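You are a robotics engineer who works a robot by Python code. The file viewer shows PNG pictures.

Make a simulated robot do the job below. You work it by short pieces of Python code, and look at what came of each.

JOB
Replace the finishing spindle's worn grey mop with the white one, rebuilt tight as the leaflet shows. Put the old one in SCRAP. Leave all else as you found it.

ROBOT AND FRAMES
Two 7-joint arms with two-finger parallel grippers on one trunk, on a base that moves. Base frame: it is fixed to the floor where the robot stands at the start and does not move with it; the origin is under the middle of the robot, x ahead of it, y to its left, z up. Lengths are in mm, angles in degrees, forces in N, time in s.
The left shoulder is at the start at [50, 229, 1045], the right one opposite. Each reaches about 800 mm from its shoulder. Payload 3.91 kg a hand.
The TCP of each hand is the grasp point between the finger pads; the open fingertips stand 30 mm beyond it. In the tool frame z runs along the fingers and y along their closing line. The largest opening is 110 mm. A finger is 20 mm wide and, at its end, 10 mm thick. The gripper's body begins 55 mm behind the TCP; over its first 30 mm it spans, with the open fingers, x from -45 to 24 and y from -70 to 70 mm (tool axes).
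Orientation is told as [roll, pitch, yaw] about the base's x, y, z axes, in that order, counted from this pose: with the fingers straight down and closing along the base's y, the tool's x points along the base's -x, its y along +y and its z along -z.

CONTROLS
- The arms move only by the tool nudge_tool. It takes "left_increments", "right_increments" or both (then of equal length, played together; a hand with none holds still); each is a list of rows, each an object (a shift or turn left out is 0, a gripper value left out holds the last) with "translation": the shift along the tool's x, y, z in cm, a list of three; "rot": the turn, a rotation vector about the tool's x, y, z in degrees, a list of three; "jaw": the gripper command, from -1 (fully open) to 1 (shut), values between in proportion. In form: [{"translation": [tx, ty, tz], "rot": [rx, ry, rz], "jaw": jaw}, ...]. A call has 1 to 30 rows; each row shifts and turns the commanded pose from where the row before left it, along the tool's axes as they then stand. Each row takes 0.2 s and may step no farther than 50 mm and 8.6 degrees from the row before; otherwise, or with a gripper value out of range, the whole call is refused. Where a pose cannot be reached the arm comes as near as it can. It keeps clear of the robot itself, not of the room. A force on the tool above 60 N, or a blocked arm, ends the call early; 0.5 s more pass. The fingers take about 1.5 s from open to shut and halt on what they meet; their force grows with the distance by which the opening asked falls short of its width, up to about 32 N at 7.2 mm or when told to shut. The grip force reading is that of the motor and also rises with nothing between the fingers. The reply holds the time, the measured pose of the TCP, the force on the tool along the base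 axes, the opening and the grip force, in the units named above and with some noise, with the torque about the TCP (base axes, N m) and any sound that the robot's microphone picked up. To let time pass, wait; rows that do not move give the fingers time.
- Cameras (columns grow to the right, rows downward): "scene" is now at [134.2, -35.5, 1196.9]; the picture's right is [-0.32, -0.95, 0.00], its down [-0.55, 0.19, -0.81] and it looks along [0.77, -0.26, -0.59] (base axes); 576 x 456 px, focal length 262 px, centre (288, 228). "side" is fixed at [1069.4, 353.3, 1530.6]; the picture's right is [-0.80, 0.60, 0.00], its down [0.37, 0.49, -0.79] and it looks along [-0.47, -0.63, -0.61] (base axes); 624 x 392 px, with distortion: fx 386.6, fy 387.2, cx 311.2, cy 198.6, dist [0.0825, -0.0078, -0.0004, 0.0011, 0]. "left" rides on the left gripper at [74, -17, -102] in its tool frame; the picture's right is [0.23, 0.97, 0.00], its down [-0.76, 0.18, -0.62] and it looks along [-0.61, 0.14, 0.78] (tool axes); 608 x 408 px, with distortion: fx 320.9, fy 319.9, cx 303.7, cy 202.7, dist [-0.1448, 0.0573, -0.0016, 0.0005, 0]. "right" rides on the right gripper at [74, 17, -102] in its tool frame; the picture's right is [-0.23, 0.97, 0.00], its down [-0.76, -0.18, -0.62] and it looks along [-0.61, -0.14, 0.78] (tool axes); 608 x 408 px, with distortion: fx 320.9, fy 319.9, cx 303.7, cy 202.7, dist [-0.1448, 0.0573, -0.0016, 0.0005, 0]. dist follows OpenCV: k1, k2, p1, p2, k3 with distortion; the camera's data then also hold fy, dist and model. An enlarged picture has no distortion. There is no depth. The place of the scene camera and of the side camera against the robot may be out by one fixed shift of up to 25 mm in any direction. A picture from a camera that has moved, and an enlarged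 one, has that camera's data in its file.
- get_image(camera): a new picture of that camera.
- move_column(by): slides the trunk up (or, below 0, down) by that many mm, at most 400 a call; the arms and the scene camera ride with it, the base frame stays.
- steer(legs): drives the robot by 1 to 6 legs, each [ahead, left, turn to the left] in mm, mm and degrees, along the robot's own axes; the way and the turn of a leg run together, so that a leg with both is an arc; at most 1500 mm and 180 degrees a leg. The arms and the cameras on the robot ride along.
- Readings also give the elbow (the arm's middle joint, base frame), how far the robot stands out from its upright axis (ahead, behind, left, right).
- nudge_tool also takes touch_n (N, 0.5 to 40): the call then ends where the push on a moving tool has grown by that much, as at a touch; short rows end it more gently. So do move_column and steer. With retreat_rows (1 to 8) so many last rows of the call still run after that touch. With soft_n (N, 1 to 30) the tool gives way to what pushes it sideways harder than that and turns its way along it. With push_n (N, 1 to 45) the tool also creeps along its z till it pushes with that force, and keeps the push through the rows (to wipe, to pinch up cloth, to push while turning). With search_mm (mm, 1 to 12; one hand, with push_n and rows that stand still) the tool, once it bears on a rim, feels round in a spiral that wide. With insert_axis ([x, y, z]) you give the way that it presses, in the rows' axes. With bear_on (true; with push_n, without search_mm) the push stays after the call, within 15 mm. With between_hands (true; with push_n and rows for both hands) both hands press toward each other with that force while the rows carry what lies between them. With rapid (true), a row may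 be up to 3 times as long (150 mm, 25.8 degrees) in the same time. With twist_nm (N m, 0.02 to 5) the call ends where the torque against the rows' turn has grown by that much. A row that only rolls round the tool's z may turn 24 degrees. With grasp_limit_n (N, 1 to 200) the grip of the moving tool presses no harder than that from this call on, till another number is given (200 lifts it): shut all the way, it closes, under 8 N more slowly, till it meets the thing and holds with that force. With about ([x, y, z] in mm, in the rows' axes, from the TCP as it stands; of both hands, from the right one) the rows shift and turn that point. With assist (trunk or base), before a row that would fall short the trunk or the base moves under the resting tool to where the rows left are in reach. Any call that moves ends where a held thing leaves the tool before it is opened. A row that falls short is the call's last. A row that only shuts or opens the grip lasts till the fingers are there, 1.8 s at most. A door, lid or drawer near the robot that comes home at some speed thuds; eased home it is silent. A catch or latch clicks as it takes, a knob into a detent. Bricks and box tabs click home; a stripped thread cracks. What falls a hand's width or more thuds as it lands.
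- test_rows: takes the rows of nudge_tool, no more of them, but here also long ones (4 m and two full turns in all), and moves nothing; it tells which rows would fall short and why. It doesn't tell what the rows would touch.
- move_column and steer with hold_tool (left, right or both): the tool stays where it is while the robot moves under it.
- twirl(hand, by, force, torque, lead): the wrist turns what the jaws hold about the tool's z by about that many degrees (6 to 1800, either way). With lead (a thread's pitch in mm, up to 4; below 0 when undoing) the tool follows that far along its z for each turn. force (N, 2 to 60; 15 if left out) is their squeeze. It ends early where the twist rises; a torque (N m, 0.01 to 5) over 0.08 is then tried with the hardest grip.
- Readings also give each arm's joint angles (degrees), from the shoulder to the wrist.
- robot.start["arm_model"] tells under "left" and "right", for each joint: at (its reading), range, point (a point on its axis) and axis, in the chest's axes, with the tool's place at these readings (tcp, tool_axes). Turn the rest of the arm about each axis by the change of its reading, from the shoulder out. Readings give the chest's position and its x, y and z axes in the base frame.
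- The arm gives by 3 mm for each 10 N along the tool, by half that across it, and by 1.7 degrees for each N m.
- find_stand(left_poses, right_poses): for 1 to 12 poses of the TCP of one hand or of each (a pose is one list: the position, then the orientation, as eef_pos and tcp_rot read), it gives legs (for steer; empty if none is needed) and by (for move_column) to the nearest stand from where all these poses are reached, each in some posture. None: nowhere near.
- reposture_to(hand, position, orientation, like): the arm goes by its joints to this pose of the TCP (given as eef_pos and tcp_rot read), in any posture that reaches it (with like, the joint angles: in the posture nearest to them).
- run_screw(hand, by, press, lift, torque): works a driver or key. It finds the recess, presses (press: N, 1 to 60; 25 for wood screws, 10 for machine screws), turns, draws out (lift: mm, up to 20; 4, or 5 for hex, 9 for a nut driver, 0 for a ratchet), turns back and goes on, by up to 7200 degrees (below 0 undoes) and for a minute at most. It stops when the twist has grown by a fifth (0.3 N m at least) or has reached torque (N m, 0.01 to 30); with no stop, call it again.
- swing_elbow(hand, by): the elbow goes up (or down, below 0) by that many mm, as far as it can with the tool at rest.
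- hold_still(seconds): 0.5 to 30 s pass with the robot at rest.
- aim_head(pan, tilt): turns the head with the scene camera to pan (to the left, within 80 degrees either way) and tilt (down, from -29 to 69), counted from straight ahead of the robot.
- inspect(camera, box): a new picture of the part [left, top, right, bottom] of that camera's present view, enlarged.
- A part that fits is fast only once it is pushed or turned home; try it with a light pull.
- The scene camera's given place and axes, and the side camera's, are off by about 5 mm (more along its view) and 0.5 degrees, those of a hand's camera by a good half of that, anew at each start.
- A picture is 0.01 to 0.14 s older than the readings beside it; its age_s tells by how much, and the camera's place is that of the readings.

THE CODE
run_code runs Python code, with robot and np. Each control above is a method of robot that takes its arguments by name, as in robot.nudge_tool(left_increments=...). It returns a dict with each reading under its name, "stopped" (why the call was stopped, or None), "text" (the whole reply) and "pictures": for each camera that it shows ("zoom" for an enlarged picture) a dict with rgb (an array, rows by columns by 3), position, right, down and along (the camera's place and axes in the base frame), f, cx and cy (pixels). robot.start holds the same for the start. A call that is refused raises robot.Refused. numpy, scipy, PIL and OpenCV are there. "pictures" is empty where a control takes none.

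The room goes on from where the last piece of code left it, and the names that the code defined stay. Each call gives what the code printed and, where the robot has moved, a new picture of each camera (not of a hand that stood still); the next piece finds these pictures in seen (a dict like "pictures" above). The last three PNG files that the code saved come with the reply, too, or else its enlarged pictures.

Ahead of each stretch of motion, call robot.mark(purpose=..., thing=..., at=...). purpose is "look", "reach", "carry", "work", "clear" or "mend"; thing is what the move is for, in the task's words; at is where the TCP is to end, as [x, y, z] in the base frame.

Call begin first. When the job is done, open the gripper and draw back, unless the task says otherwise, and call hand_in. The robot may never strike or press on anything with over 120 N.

Request:
begin()

```text
The code runs in /workdir/runs/start0.
time_s: 0.0
left_eef_pos: [351.1, 18.2, 1256.4]
left_tcp_rot: [0.0, 0.0, -0.1]
left_wrist_force: [-0.7, 0.3, -0.8]
left_moment: [0.0, 0.0, 0.01]
left_gripper_width: 109.6
left_grip_force: 0.1
left_joint angles: [147.5, 7.2, -98.0, 61.5, -37.3, 115.2, -117.5]
left_elbow: [217.9, 247.4, 1306.7]
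right_eef_pos: [369.1, -309.5, 1255.9]
right_tcp_rot: [0.1, -0.1, 0.0]
right_wrist_force: [-0.7, 0.4, 0.3]
right_moment: [0.0, -0.02, -0.02]
right_gripper_width: 110.3
right_grip_force: 0.0
right_joint angles: [-10.8, 146.7, 37.5, 71.8, -36.8, 115.2, -159.8]
right_elbow: [116.5, -392.0, 1302.1]
trunk travel left (down, up): [-265.0, 238.0]
robot x, y, heading: [0.8, 2.6, -0.2]
stands out: [413.0, 295.0, 315.0, 460.0]
chest position: [0.4, -0.1, 1045.2]
chest axes: [[1.0, 0.0, 0.0], [0.0, 1.0, 0.0], [0.0, 0.0, 1.0]]
head pan, tilt: [-18.7, 35.9]
at 0 s; pictures: scene, right, left, side
```

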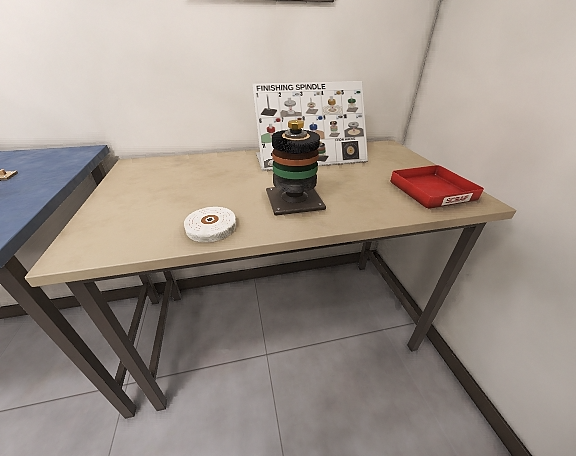

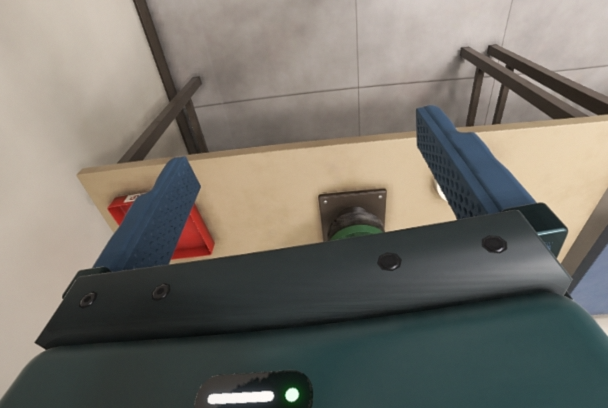

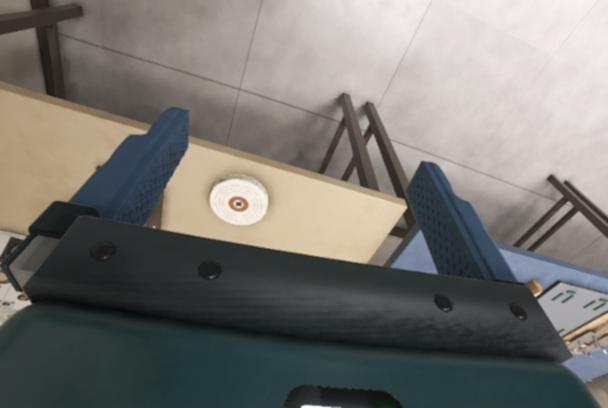

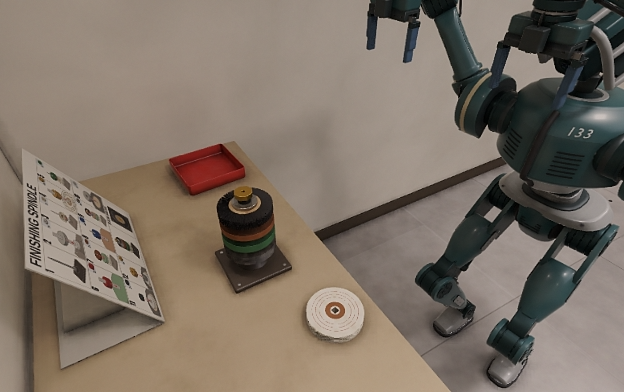

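```python
from PIL import Image
import cv2
def save(p,name):
    Image.fromarray(p['rgb']).save(name)
r=robot.inspect(camera="scene",box=[245,75,375,175]); save(r['pictures']['zoom'],'a.png'); print(r['text']); print({k:v for k,v in r['pictures']['zoom'].items() if k!='rgb'}, r['pictures']['zoom']['rgb'].shape)
r=robot.inspect(camera="scene",box=[245,110,345,220]); save(r['pictures']['zoom'],'b.png')
r=robot.inspect(camera="side",box=[195,175,305,300]); save(r['pictures']['zoom'],'c.png')
print(robot.start.keys())
print(robot.start['arm_model'])
```

```text
4.43 times; it has an f, cx and cy of its own
{'position': array([ 134.2,  -35.5, 1196.9]), 'right': array([-0.3206, -0.9472,  0.    ]), 'down': array([-0.5548,  0.1878, -0.8105]), 'along': array([ 0.7677, -0.2598, -0.5857]), 'f': 1161.5, 'cx': 190.5, 'cy': 684.4, 'age_s': 0.045} (456, 576, 3)
dict_keys(['stopped', 'text', 'time_s', 'left_eef_pos', 'left_tcp_rot', 'left_wrist_force', 'left_moment', 'left_gripper_width', 'left_grip_force', 'left_joint angles', 'left_elbow', 'right_eef_pos', 'right_tcp_rot', 'right_wrist_force', 'right_moment', 'right_gripper_width', 'right_grip_force', 'right_joint angles', 'right_elbow', 'trunk travel left (down, up)', 'robot x, y, heading', 'stands out', 'chest position', 'chest axes', 'head pan, tilt', 'pictures', 'arm_model'])
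{'left': {'at': [147.45, 7.23, -98.0, 61.47, -37.26, 115.16, -117.46], 'range': [[-66.0, 170.0], [-23.0, 147.0], [-147.0, 147.0], [2.0, 144.0], [-164.0, 164.0], [-115.0, 115.0], [-172.0, 172.0]], 'point': [[50.0, 164.6, 0.0], [50.0, 229.0, 0.0], [99.6, 240.7, 77.8], [219.2, 248.3, 259.8], [266.8, 182.9, 315.1], [351.9, 19.0, 402.0], [351.9, 19.0, 347.0]], 'axis': [[0.0, -1.0, 0.0], [-0.8429, 0.0, 0.538], [-0.5338, -0.1258, -0.8362], [0.8253, 0.1381, -0.5475], [-0.417, 0.803, -0.4259], [0.8874, 0.461, 0.0003], [-0.0007, 0.0005, 1.0]], 'slides': [False, False, False, False, False, False, False], 'tcp': [352.0, 18.9, 212.0], 'tool_axes': [[-1.0, 0.0001, -0.0007], [0.0001, 1.0, -0.0005], [0.0007, -0.0005, -1.0]]}, 'right': {'at': [-10.79, 146.68, 37.5, 71.85, -36.81, 115.16, -159.79], 'range': [[-66.0, 170.0], [-23.0, 147.0], [-147.0, 147.0], [2.0, 144.0], [-164.0, 164.0], [-115.0, 115.0], [-172.0, 172.0]], 'point': [[50.0, -164.6, 0.0], [50.0, -229.0, 0.0], [64.5, -280.1, 76.3], [115.3, -389.1, 258.1], [194.5, -372.8, 313.5], [367.7, -309.1, 400.6], [367.8, -309.0, 345.6]], 'axis': [[0.0, -1.0, 0.0], [-0.9823, 0.0, 0.1871], [0.1564, -0.5493, 0.8208], [-0.5164, 0.6629, 0.5421], [0.8488, 0.3122, 0.4268], [-0.3453, 0.9385, 0.0003], [0.0016, 0.0009, -1.0]], 'slides': [False, False, False, False, False, False, False], 'tcp': [368.0, -308.9, 210.6], 'tool_axes': [[-1.0, 0.0002, -0.0016], [0.0002, 1.0, 0.0009], [0.0016, 0.0009, -1.0]]}}
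at 0 s; pictures: a.png, b.png, c.png
```

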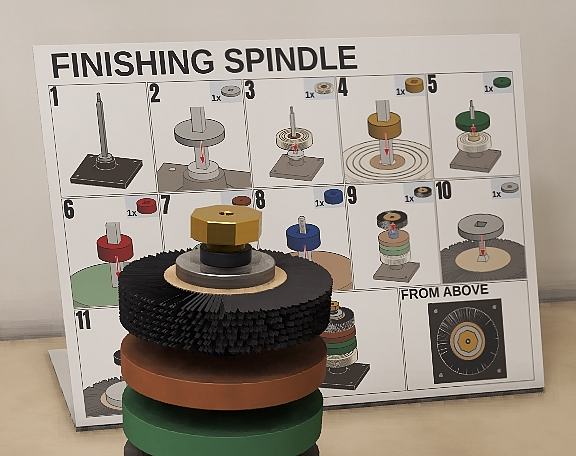

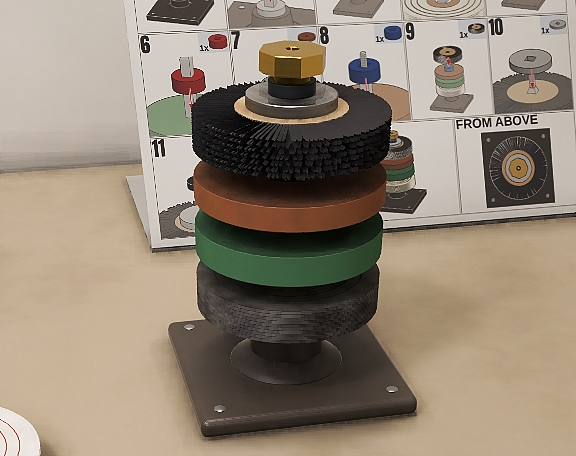

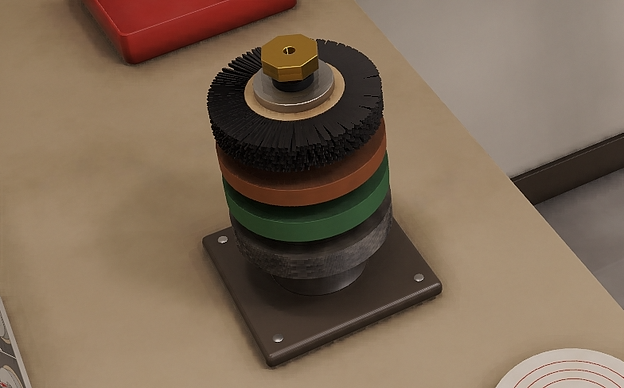

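```python
r=robot.inspect(camera="scene",box=[252,88,312,135]); save(r['pictures']['zoom'],'a.png');print(r['text'])
r=robot.inspect(camera="scene",box=[306,86,366,133]); save(r['pictures']['zoom'],'b.png')
r=robot.inspect(camera="side",box=[10,140,180,340]); save(r['pictures']['zoom'],'c.png')
```

```text
9.60 times; it has an f, cx and cy of its own
at 0 s; pictures: a.png, b.png, c.png
```

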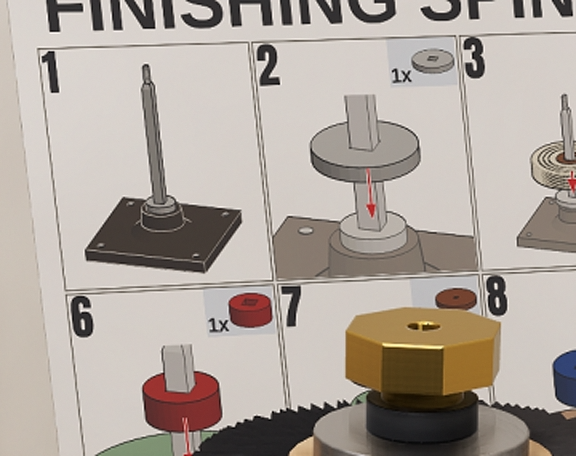

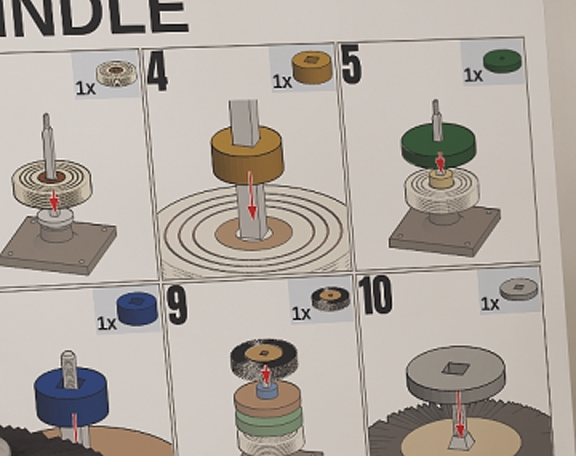

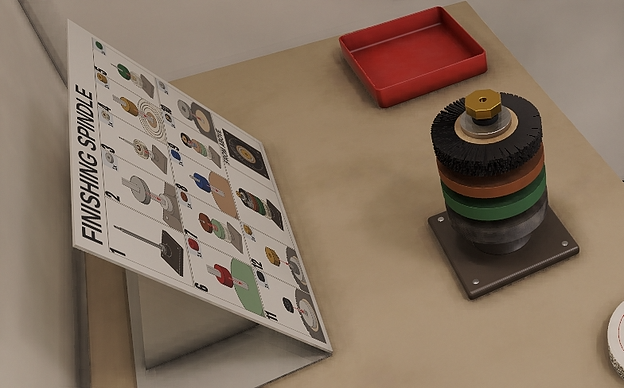

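```python
r=robot.inspect(camera="side",box=[75,235,179,335]); p=r['pictures']['zoom']; print(r['text'],p['rgb'].shape, p['f'],p['cx'],p['cy']); save(p,'a.png')
Image.fromarray(np.rot90(p['rgb'],-1)).resize((392*2,624*2),Image.LANCZOS).save('a.png')
r=robot.inspect(camera="side",box=[295,275,375,350]); save(r['pictures']['zoom'],'b.png')
r=robot.inspect(camera="scene",box=[175,195,245,250]); save(r['pictures']['zoom'],'c.png')
```

```text
3.95 times; it has an f, cx and cy of its own (388, 624, 3) 1525.2 1022.2 -139.7
at 0 s; pictures: a.png, b.png, c.png
```

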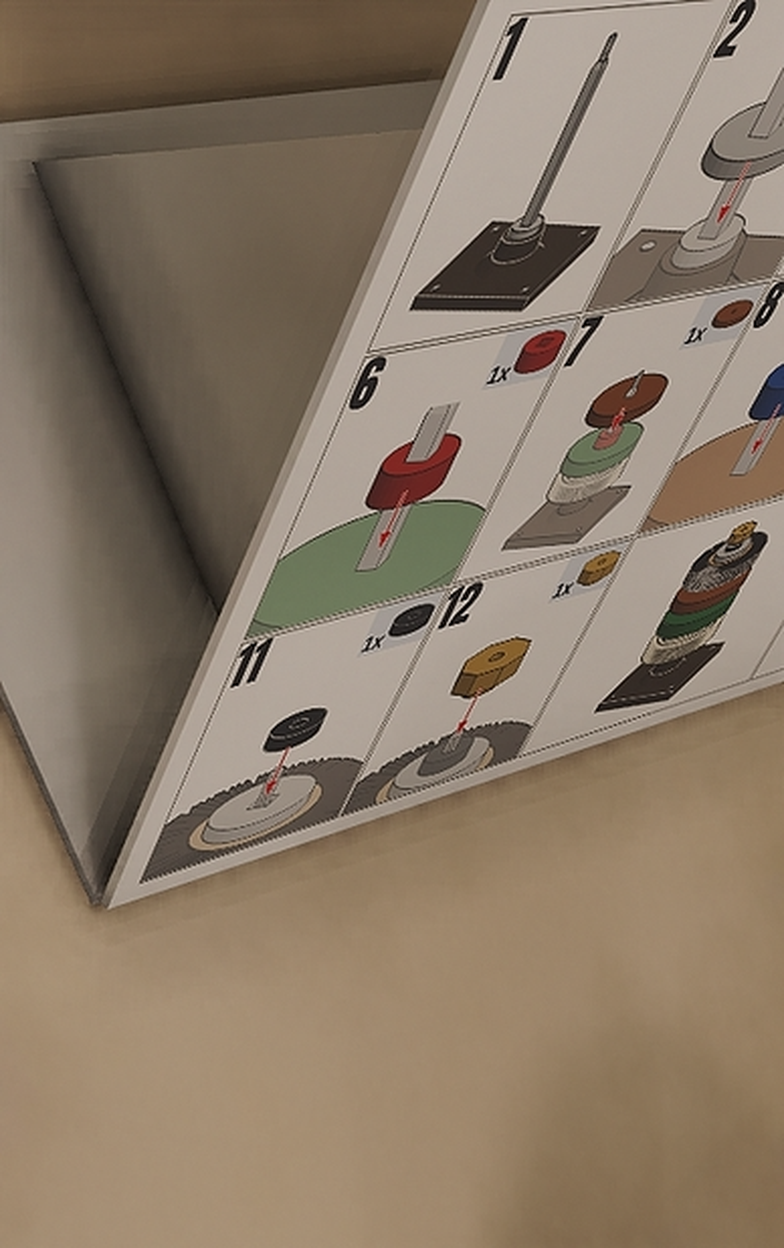

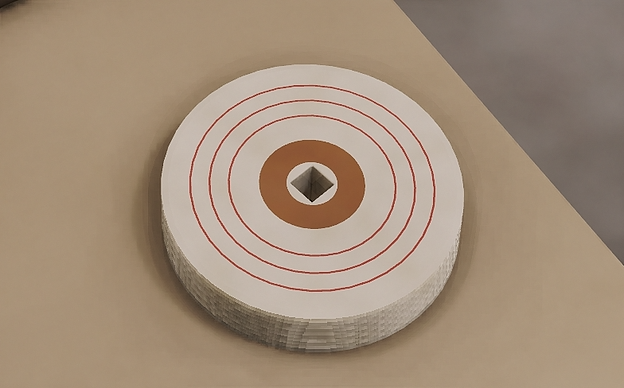

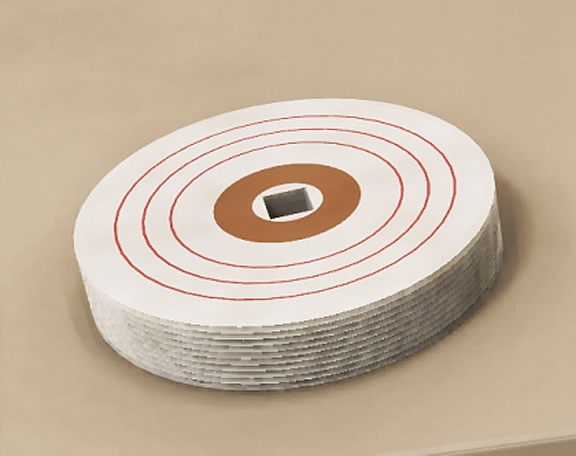

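```python
def ray(p,u,v):
    if 'dist' in p and p['dist'] is not None and np.any(np.array(p['dist'])!=0):
        K=np.array([[p['f'],0,p['cx']],[0,p.get('fy',p['f']),p['cy']],[0,0,1.]])
        xy=cv2.undistortPointsIter(np.array([[[u,v]]],float),K,np.array(p['dist'],float),None,None,(cv2.TERM_CRITERIA_COUNT|cv2.TERM_CRITERIA_EPS,50,1e-9))[0,0]
    else:
        xy=((u-p['cx'])/p['f'],(v-p['cy'])/p.get('fy',p['f']))
    d=np.array(p['along'])+xy[0]*np.array(p['right'])+xy[1]*np.array(p['down'])
    return np.array(p['position'],float),d/np.linalg.norm(d)
def onz(p,u,v,z):
    o,d=ray(p,u,v); return o+d*(z-o[2])/d[2]
def tri(*obs):
    A=np.zeros((3,3));b=np.zeros(3);rs=[]
    for p,u,v in obs:
        o,d=ray(p,u,v);M=np.eye(3)-np.outer(d,d);A+=M;b+=M@o;rs.append((o,M))
    X=np.linalg.solve(A,b)
    return X.round(1),[round(float(np.linalg.norm(M@(X-o))),1) for o,M in rs]
def proj(p,X):
    X=np.atleast_2d(np.array(X,float))-np.array(p['position'])
    c=np.stack([X@np.array(p['right']),X@np.array(p['down']),X@np.array(p['along'])],1)
    x=c[:,0]/c[:,2];y=c[:,1]/c[:,2]
    if 'dist' in p and p['dist'] is not None:
        k1,k2,p1,p2,k3=p['dist'];r2=x*x+y*y;s=1+k1*r2+k2*r2*r2+k3*r2**3
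        x,y=x*s+2*p1*x*y+p2*(r2+2*x*x),y*s+p1*(r2+2*y*y)+2*p2*x*y
    return np.stack([p['cx']+p['f']*x,p['cy']+p.get('fy',p['f'])*y],1)
def zoom(cam,box):
    return robot.inspect(camera=cam,box=[float(b) for b in box])['pictures']['zoom']
def show(p,name,s=2,grid=50,pts=None):
    im=Image.fromarray(p['rgb']).resize((p['rgb'].shape[1]*s,p['rgb'].shape[0]*s),Image.BICUBIC)
    a=np.array(im)
    if grid:
        for x in range(0,p['rgb'].shape[1],grid):
            for y in range(0,p['rgb'].shape[0],grid):
                cv2.drawMarker(a,(int((x+.5)*s),int((y+.5)*s)),(0,255,255),cv2.MARKER_CROSS,5,1)
            cv2.putText(a,str(x),(x*s,12),0,0.4,(0,255,255),1)
        for y in range(0,p['rgb'].shape[0],grid): cv2.putText(a,str(y),(0,y*s+4),0,0.4,(0,255,255),1)
    if pts is not None:
        for q in np.atleast_2d(pts): cv2.circle(a,(int(round((q[0]+.5)*s-.5)),int(round((q[1]+.5)*s-.5))),1,(255,0,255),-1)
    Image.fromarray(a).save(name)
Z1=zoom("scene",[240,112,355,222]); Z2=zoom("side",[195,178,305,298])
show(Z1,'a.png');show(Z2,'b.png')
print({k:v for k,v in robot.start['pictures']['side'].items() if k!='rgb'})
```

```text
{'position': array([1069.4,  353.3, 1530.6]), 'right': array([-0.8028,  0.5962,  0.    ]), 'down': array([ 0.3664,  0.4934, -0.7889]), 'along': array([-0.4703, -0.6334, -0.6145]), 'f': 386.6, 'cx': 311.2, 'cy': 198.6, 'fy': 387.2, 'dist': array([ 0.0825, -0.0078, -0.0004,  0.0011,  0.    ]), 'model': 'radial', 'age_s': 0.018}
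at 0 s; pictures: a.png, b.png
```

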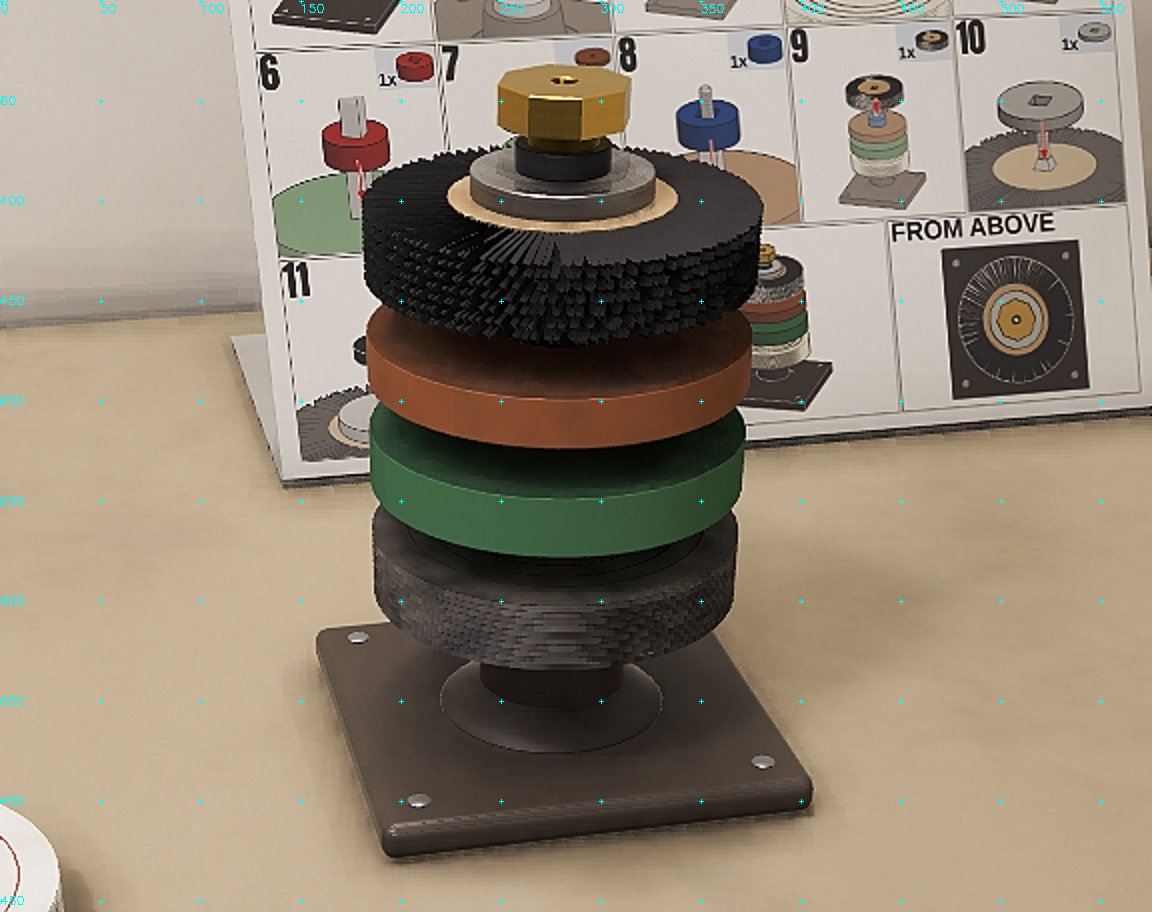

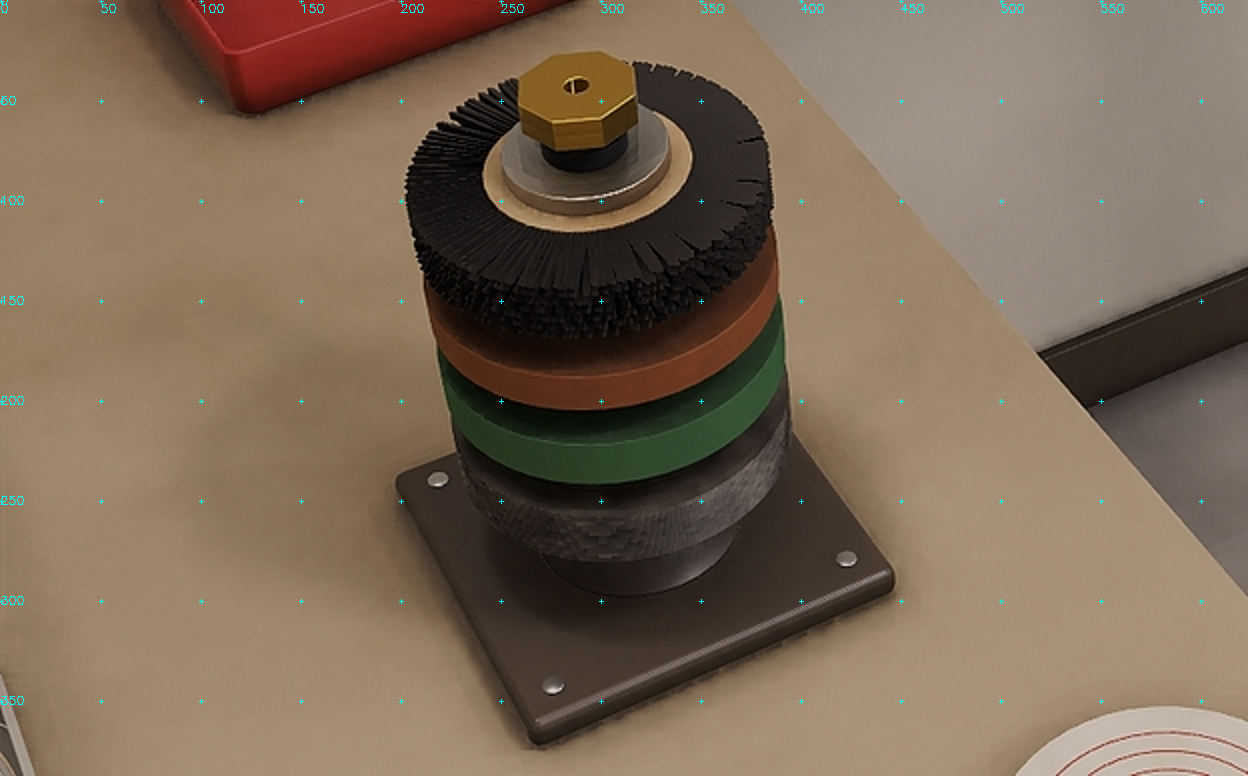

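```python
h=lambda u,v:((u+.5)/2-.5,(v+.5)/2-.5)
print('nut',tri((Z1,*h(563,79)),(Z2,*h(576,85))))
print('BL',tri((Z1,*h(358,637)),(Z2,*h(553,685))))
print('FL',tri((Z1,*h(419,800)),(Z2,*h(846,558))))
Z3=zoom("side",[295,275,375,350]);Z4=zoom("scene",[175,195,245,250])
print('mop',tri((Z3,312,184),(Z4,288,202)))
Z5=zoom("scene",[385,155,495,220]);Z6=zoom("side",[160,135,260,200])
show(Z5,'a.png');show(Z6,'b.png')
S0=robot.start['pictures']
show(S0['scene'],'c.png')
```

```text
nut (array([ 786.6, -277. , 1026.5]), [0.5, 0.5])
BL (array([ 850.6, -222.9,  815.8]), [1.0, 1.0])
FL (array([ 731.8, -211. ,  815.4]), [1.4, 1.4])
mop (array([721.6, -26.7, 825.5]), [2.0, 2.0])
at 0 s; pictures: a.png, b.png, c.png
```

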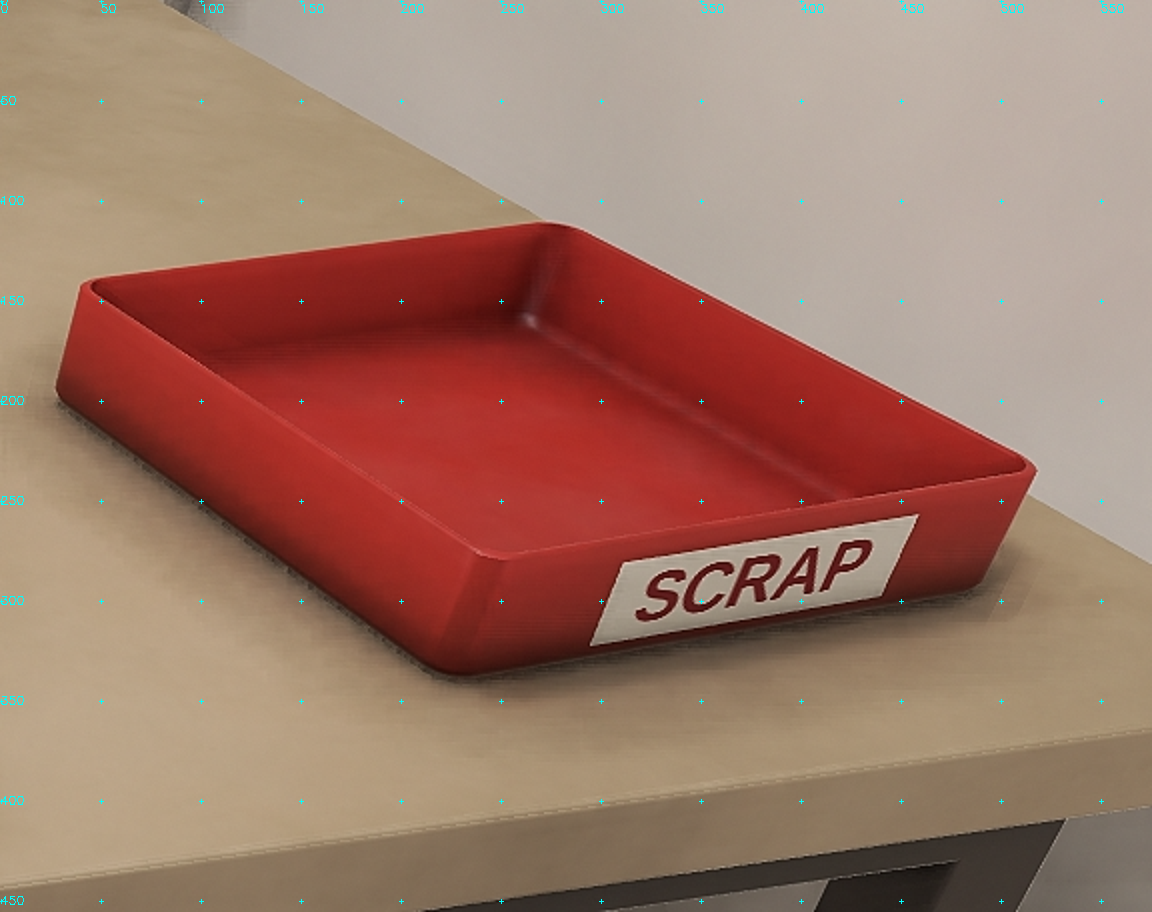

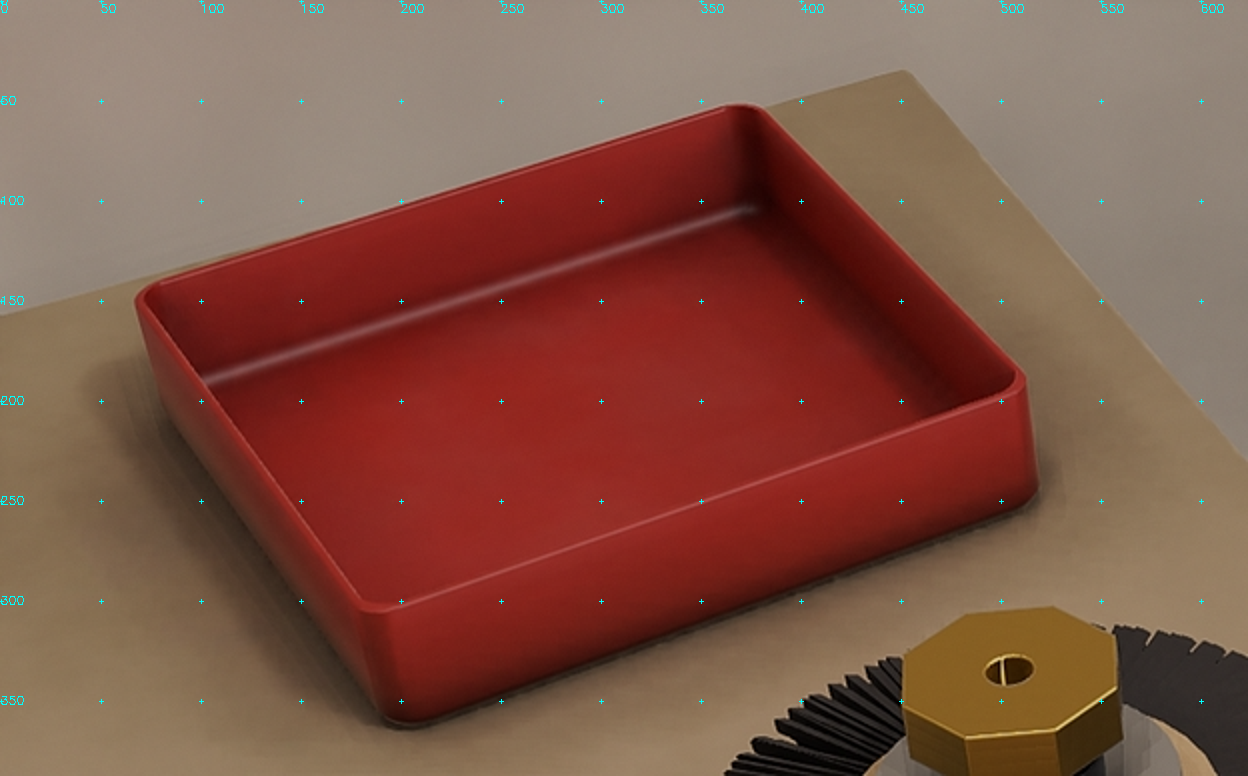

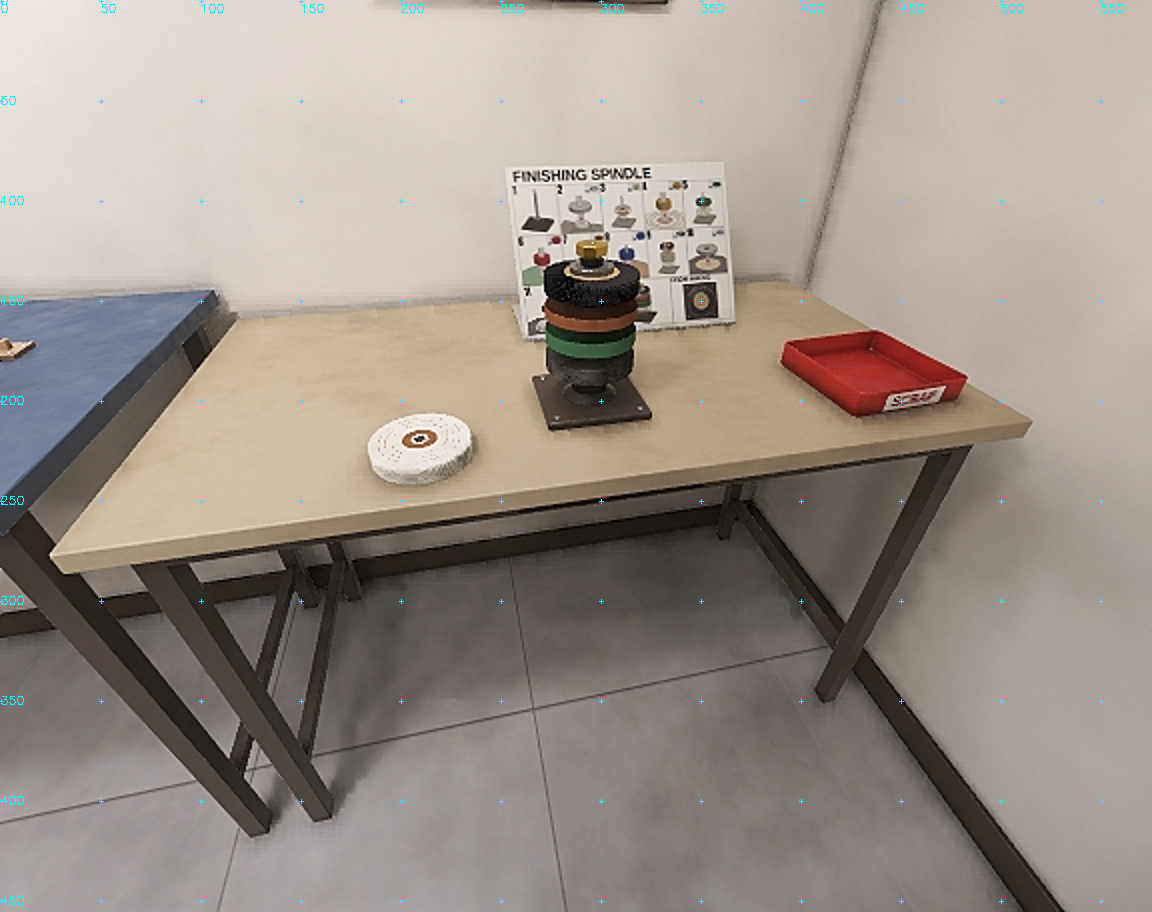

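```python
print('tray FL',tri((Z5,*h(490,555)),(Z6,*h(1018,385))))
print('tray BL',tri((Z5,*h(88,285)),(Z6,*h(370,607))))
print('tray BR',tri((Z5,*h(555,223)),(Z6,*h(143,292))))
print('tray FR',tri((Z5,*h(1033,468)),(Z6,*h(748,106))))
print('table FR',tri((S0['scene'],*h(1031,421)),(Z6,*h(906,70))))
for n,(u,v) in dict(FL=(50,553),FR=(1031,421),BL=(239,313),BR=(785,281),leafL=(525,339),leafR=(735,323)).items(): print(n,onz(S0['scene'],*h(u,v),802).round())
# white mop rim
for u,v in [(161,190),(464,190),(312,65),(312,319)]: print(onz(Z3,u,v,825.5).round(1))
for u,v in [(312,166),(333,183),(313,202),(290,184)]: print('hole',onz(Z3,u,v,825.5).round(1))
for u,v in [(263,195),(305,187),(314,211),(270,219)]: print('hole',onz(Z4,u,v,825.5).round(1))
def circ(c,r,z,n=60):
    t=np.linspace(0,2*np.pi,n,endpoint=False); return np.stack([c[0]+r*np.cos(t),c[1]+r*np.sin(t),np.full(n,z)],1)
C=np.array([786.3,-276.8])
# profile: height of points on the near side for given radius
def zat(p,u,v,r,C=C):
    o,d=ray(p,u,v); a=d[:2]@d[:2]; b=2*d[:2]@(o[:2]-C); c=(o[:2]-C)@(o[:2]-C)-r*r
    t=(-b-np.sqrt(b*b-4*a*c))/(2*a); return round(float((o+t*d)[2]),1)
def rad(p,u,v,C=C):
    o,d=ray(p,u,v); t=-(d[:2]@(o[:2]-C))/(d[:2]@d[:2]); X=o+t*d; return round(float(np.linalg.norm(X[:2]-C)),1),round(float(X[2]),1)
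for n,(l,r_,v) in dict(nut=(497,630,100),blk=(515,612,158),fl=(470,656,182),hub=(448,678,198),brush=(363,763,215),brown=(367,752,345),green=(370,745,440),mop=(373,737,540)).items():
    print(n,rad(Z1,*h(l,v)),rad(Z1,*h(r_,v)))
```

```text
tray FL (array([ 617. , -624. ,  837.8]), [0.3, 0.3])
tray BL (array([ 798.6, -631.6,  838.2]), [0.1, 0.1])
tray BR (array([ 790.4, -810.1,  838.7]), [0.1, 0.1])
tray FR (array([ 608. , -805.6,  837.7]), [0.1, 0.1])
table FR (array([ 531.8, -860.8,  797.6]), [1.3, 1.3])
FL [665. 355. 802.]
FR [ 527. -849.  802.]
BL [1356.  288.  802.]
BR [1171. -914.  802.]
leafL [1037. -240.  802.]
leafR [ 979. -654.  802.]
[773.2 -63.5 825.5]
[673.6  10.5 825.5]
[682.6 -76.5 825.5]
[761.1  19.2 825.5]
hole [716.1 -35.8 825.5]
hole [714.5 -24.1 825.5]
hole [726.9 -21.9 825.5]
hole [728.9 -34.3 825.5]
hole [726.4 -18.  825.5]
hole [726.8 -30.8 825.5]
hole [712.3 -32.1 825.5]
hole [712.2 -18.9 825.5]
nut (19.7, 1020.9) (21.0, 1021.2)
blk (14.1, 1003.5) (16.0, 1003.8)
fl (28.2, 996.3) (30.0, 996.8)
hub (35.1, 991.5) (37.1, 992.2)
brush (62.0, 987.2) (63.9, 988.3)
brown (62.2, 945.3) (63.3, 946.7)
green (62.3, 912.8) (63.2, 914.3)
mop (62.5, 876.7) (62.8, 878.3)
at 0 s; pictures: none, as the robot has not moved
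```

```python
for n,(u,v,r_) in dict(brush_t=(563,264,62.5),brush_b=(563,345,62.5),brown_t=(560,398,62.5),brown_b=(560,448,62.5),green_t=(558,499,62.5),green_b=(558,556,62.5),mop_t=(556,603,62.5),mop_b=(556,669,62.5),fl_t=(563,204,29),fl_b=(563,221,29),blk_t=(563,160,15),blk_b=(563,180,15),nut_t=(563,98,20),nut_b=(563,140,20)).items():
    print(n,zat(Z1,*h(u,v),r_))
for u,v in [(1030,905),(745,525),(880,722)]: print('wall',onz(S0['scene'],*h(u,v),0).round())
Z7=zoom("side",[340,0,480,88]);show(Z7,'a.png')
Z8=zoom("side",[450,0,624,125]);show(Z8,'b.png')
Z9=zoom("right",[300,175,410,250]);show(Z9,'c.png')
```

```text
brush_t 990.9
brush_b 966.7
brown_t 950.3
brown_b 934.4
green_t 917.6
green_b 898.4
mop_t 882.0
mop_b 858.2
fl_t 998.1
fl_b 993.0
blk_t 1007.1
blk_b 1001.2
nut_t 1026.5
nut_b 1014.4
wall [ 149. -895.    0.]
wall [1159. -969.    0.]
wall [ 496. -892.    0.]
at 0 s; pictures: a.png, b.png, c.png
```

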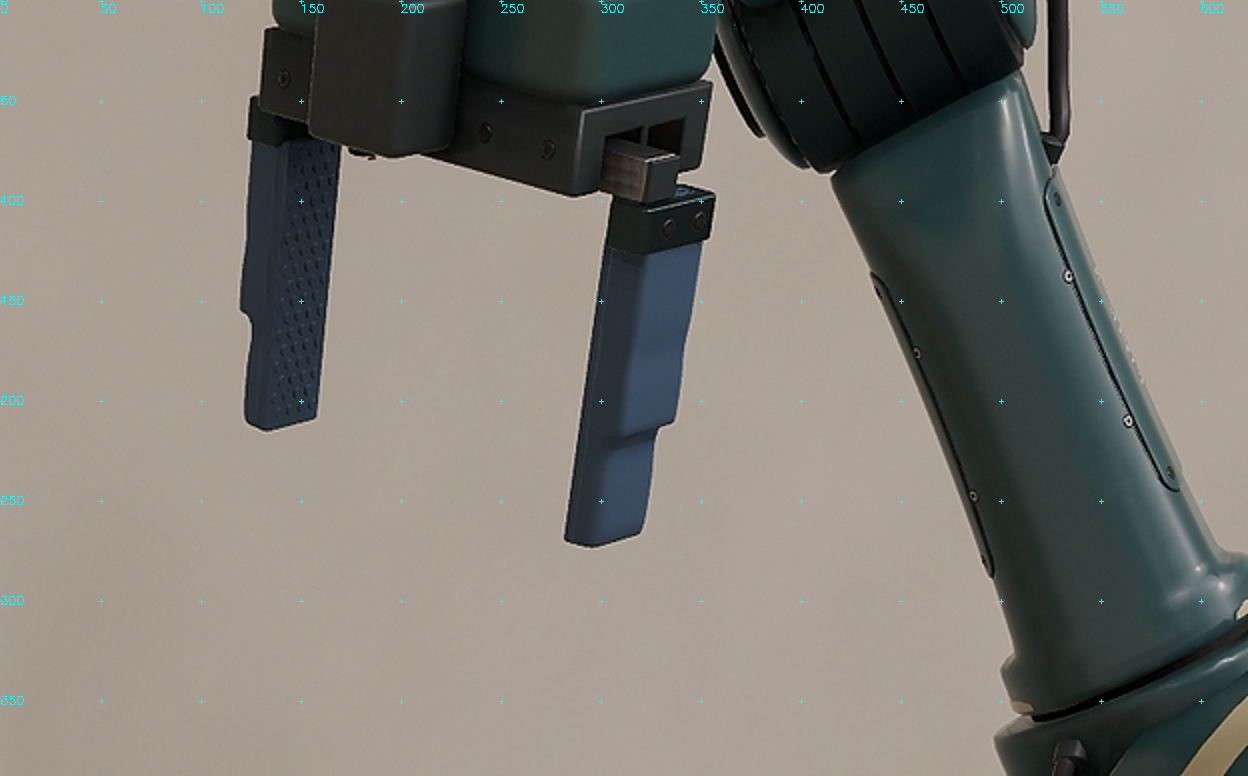

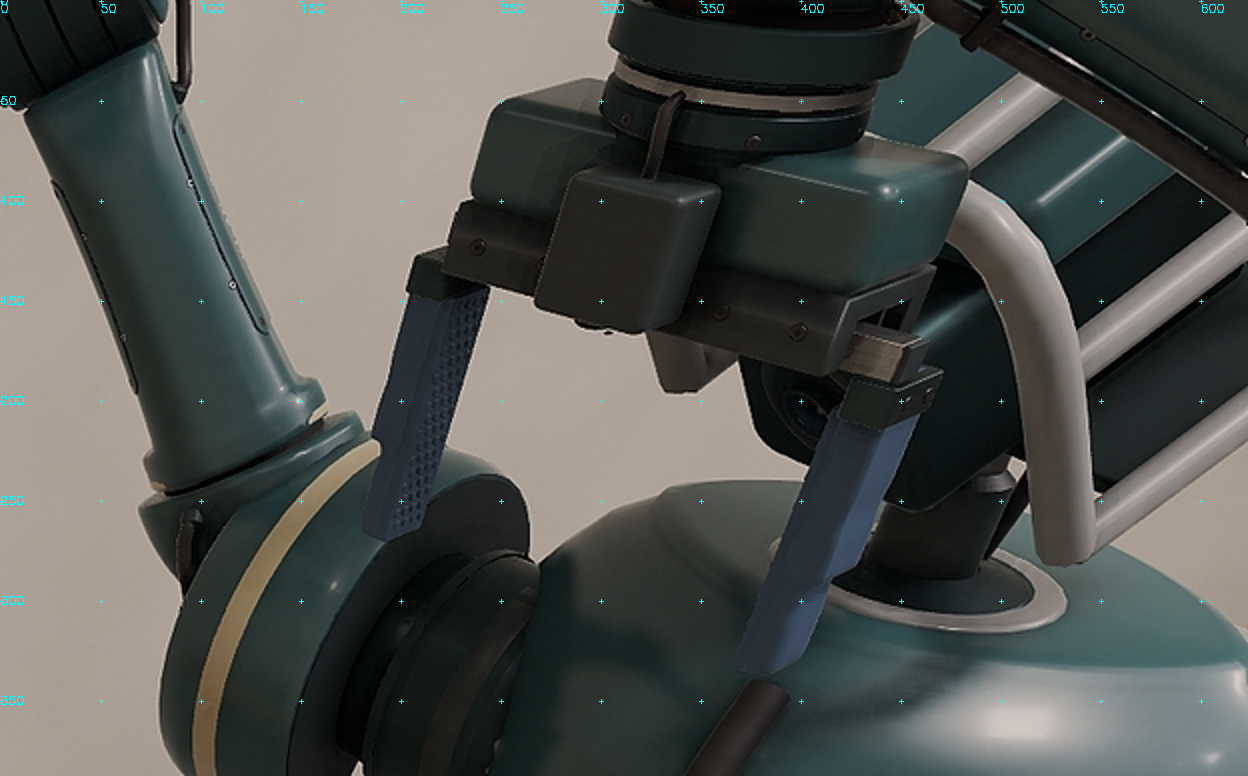

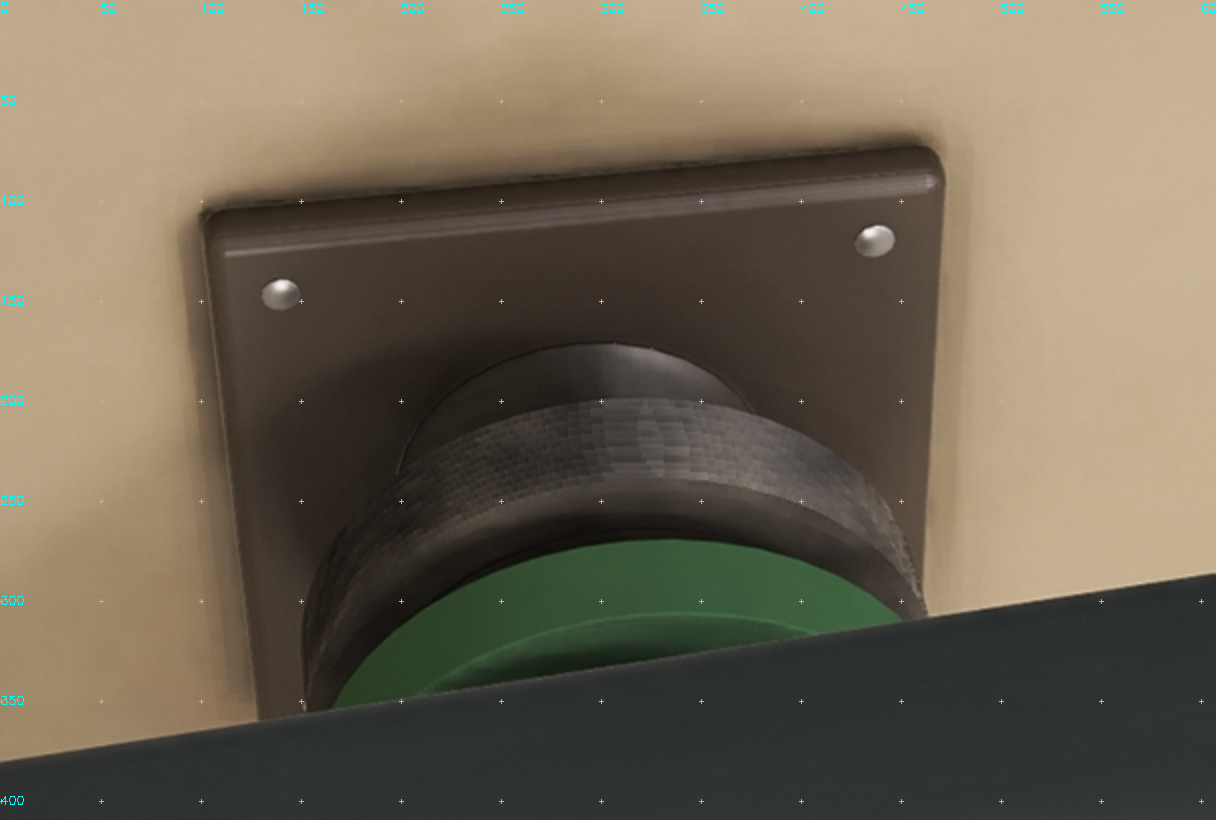

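```python
from scipy.spatial.transform import Rotation as Rot
R0=np.diag([-1.,1,-1])
def Rrpy(rpy): return Rot.from_euler('xyz',rpy,degrees=True).as_matrix()@R0
def rpyR(R): return Rot.from_matrix(R@R0.T).as_euler('xyz',degrees=True)
st=robot.start
def fingerpts(st,hand):
    P=np.array(st[hand+'_eef_pos']);R=Rrpy(st[hand+'_tcp_rot']);w=st[hand+'_gripper_width']/2
    return np.array([P+R@np.array([x,s*(w+t),30]) for s in(-1,1) for t in (0,10) for x in(-10,10)])
show(Z7,'a.png',pts=proj(Z7,fingerpts(st,'right')))
show(Z8,'b.png',pts=proj(Z8,fingerpts(st,'left')))
print('FL by right cam',onz(Z9,*h(875,241),815.4).round(1),'FR',onz(Z9,*h(281,295),815.4).round(1), 'FR scene',onz(Z1,*h(762,762),815.4).round(1))
Z10=zoom("left",[200,165,280,235]);show(Z10,'c.png')
```

```text
FL by right cam [ 741.  -224.5  815.4] FR [ 727.4 -342.6  815.4] FR scene [ 716.4 -328.4  815.4]
at 0 s; pictures: a.png, b.png, c.png
```

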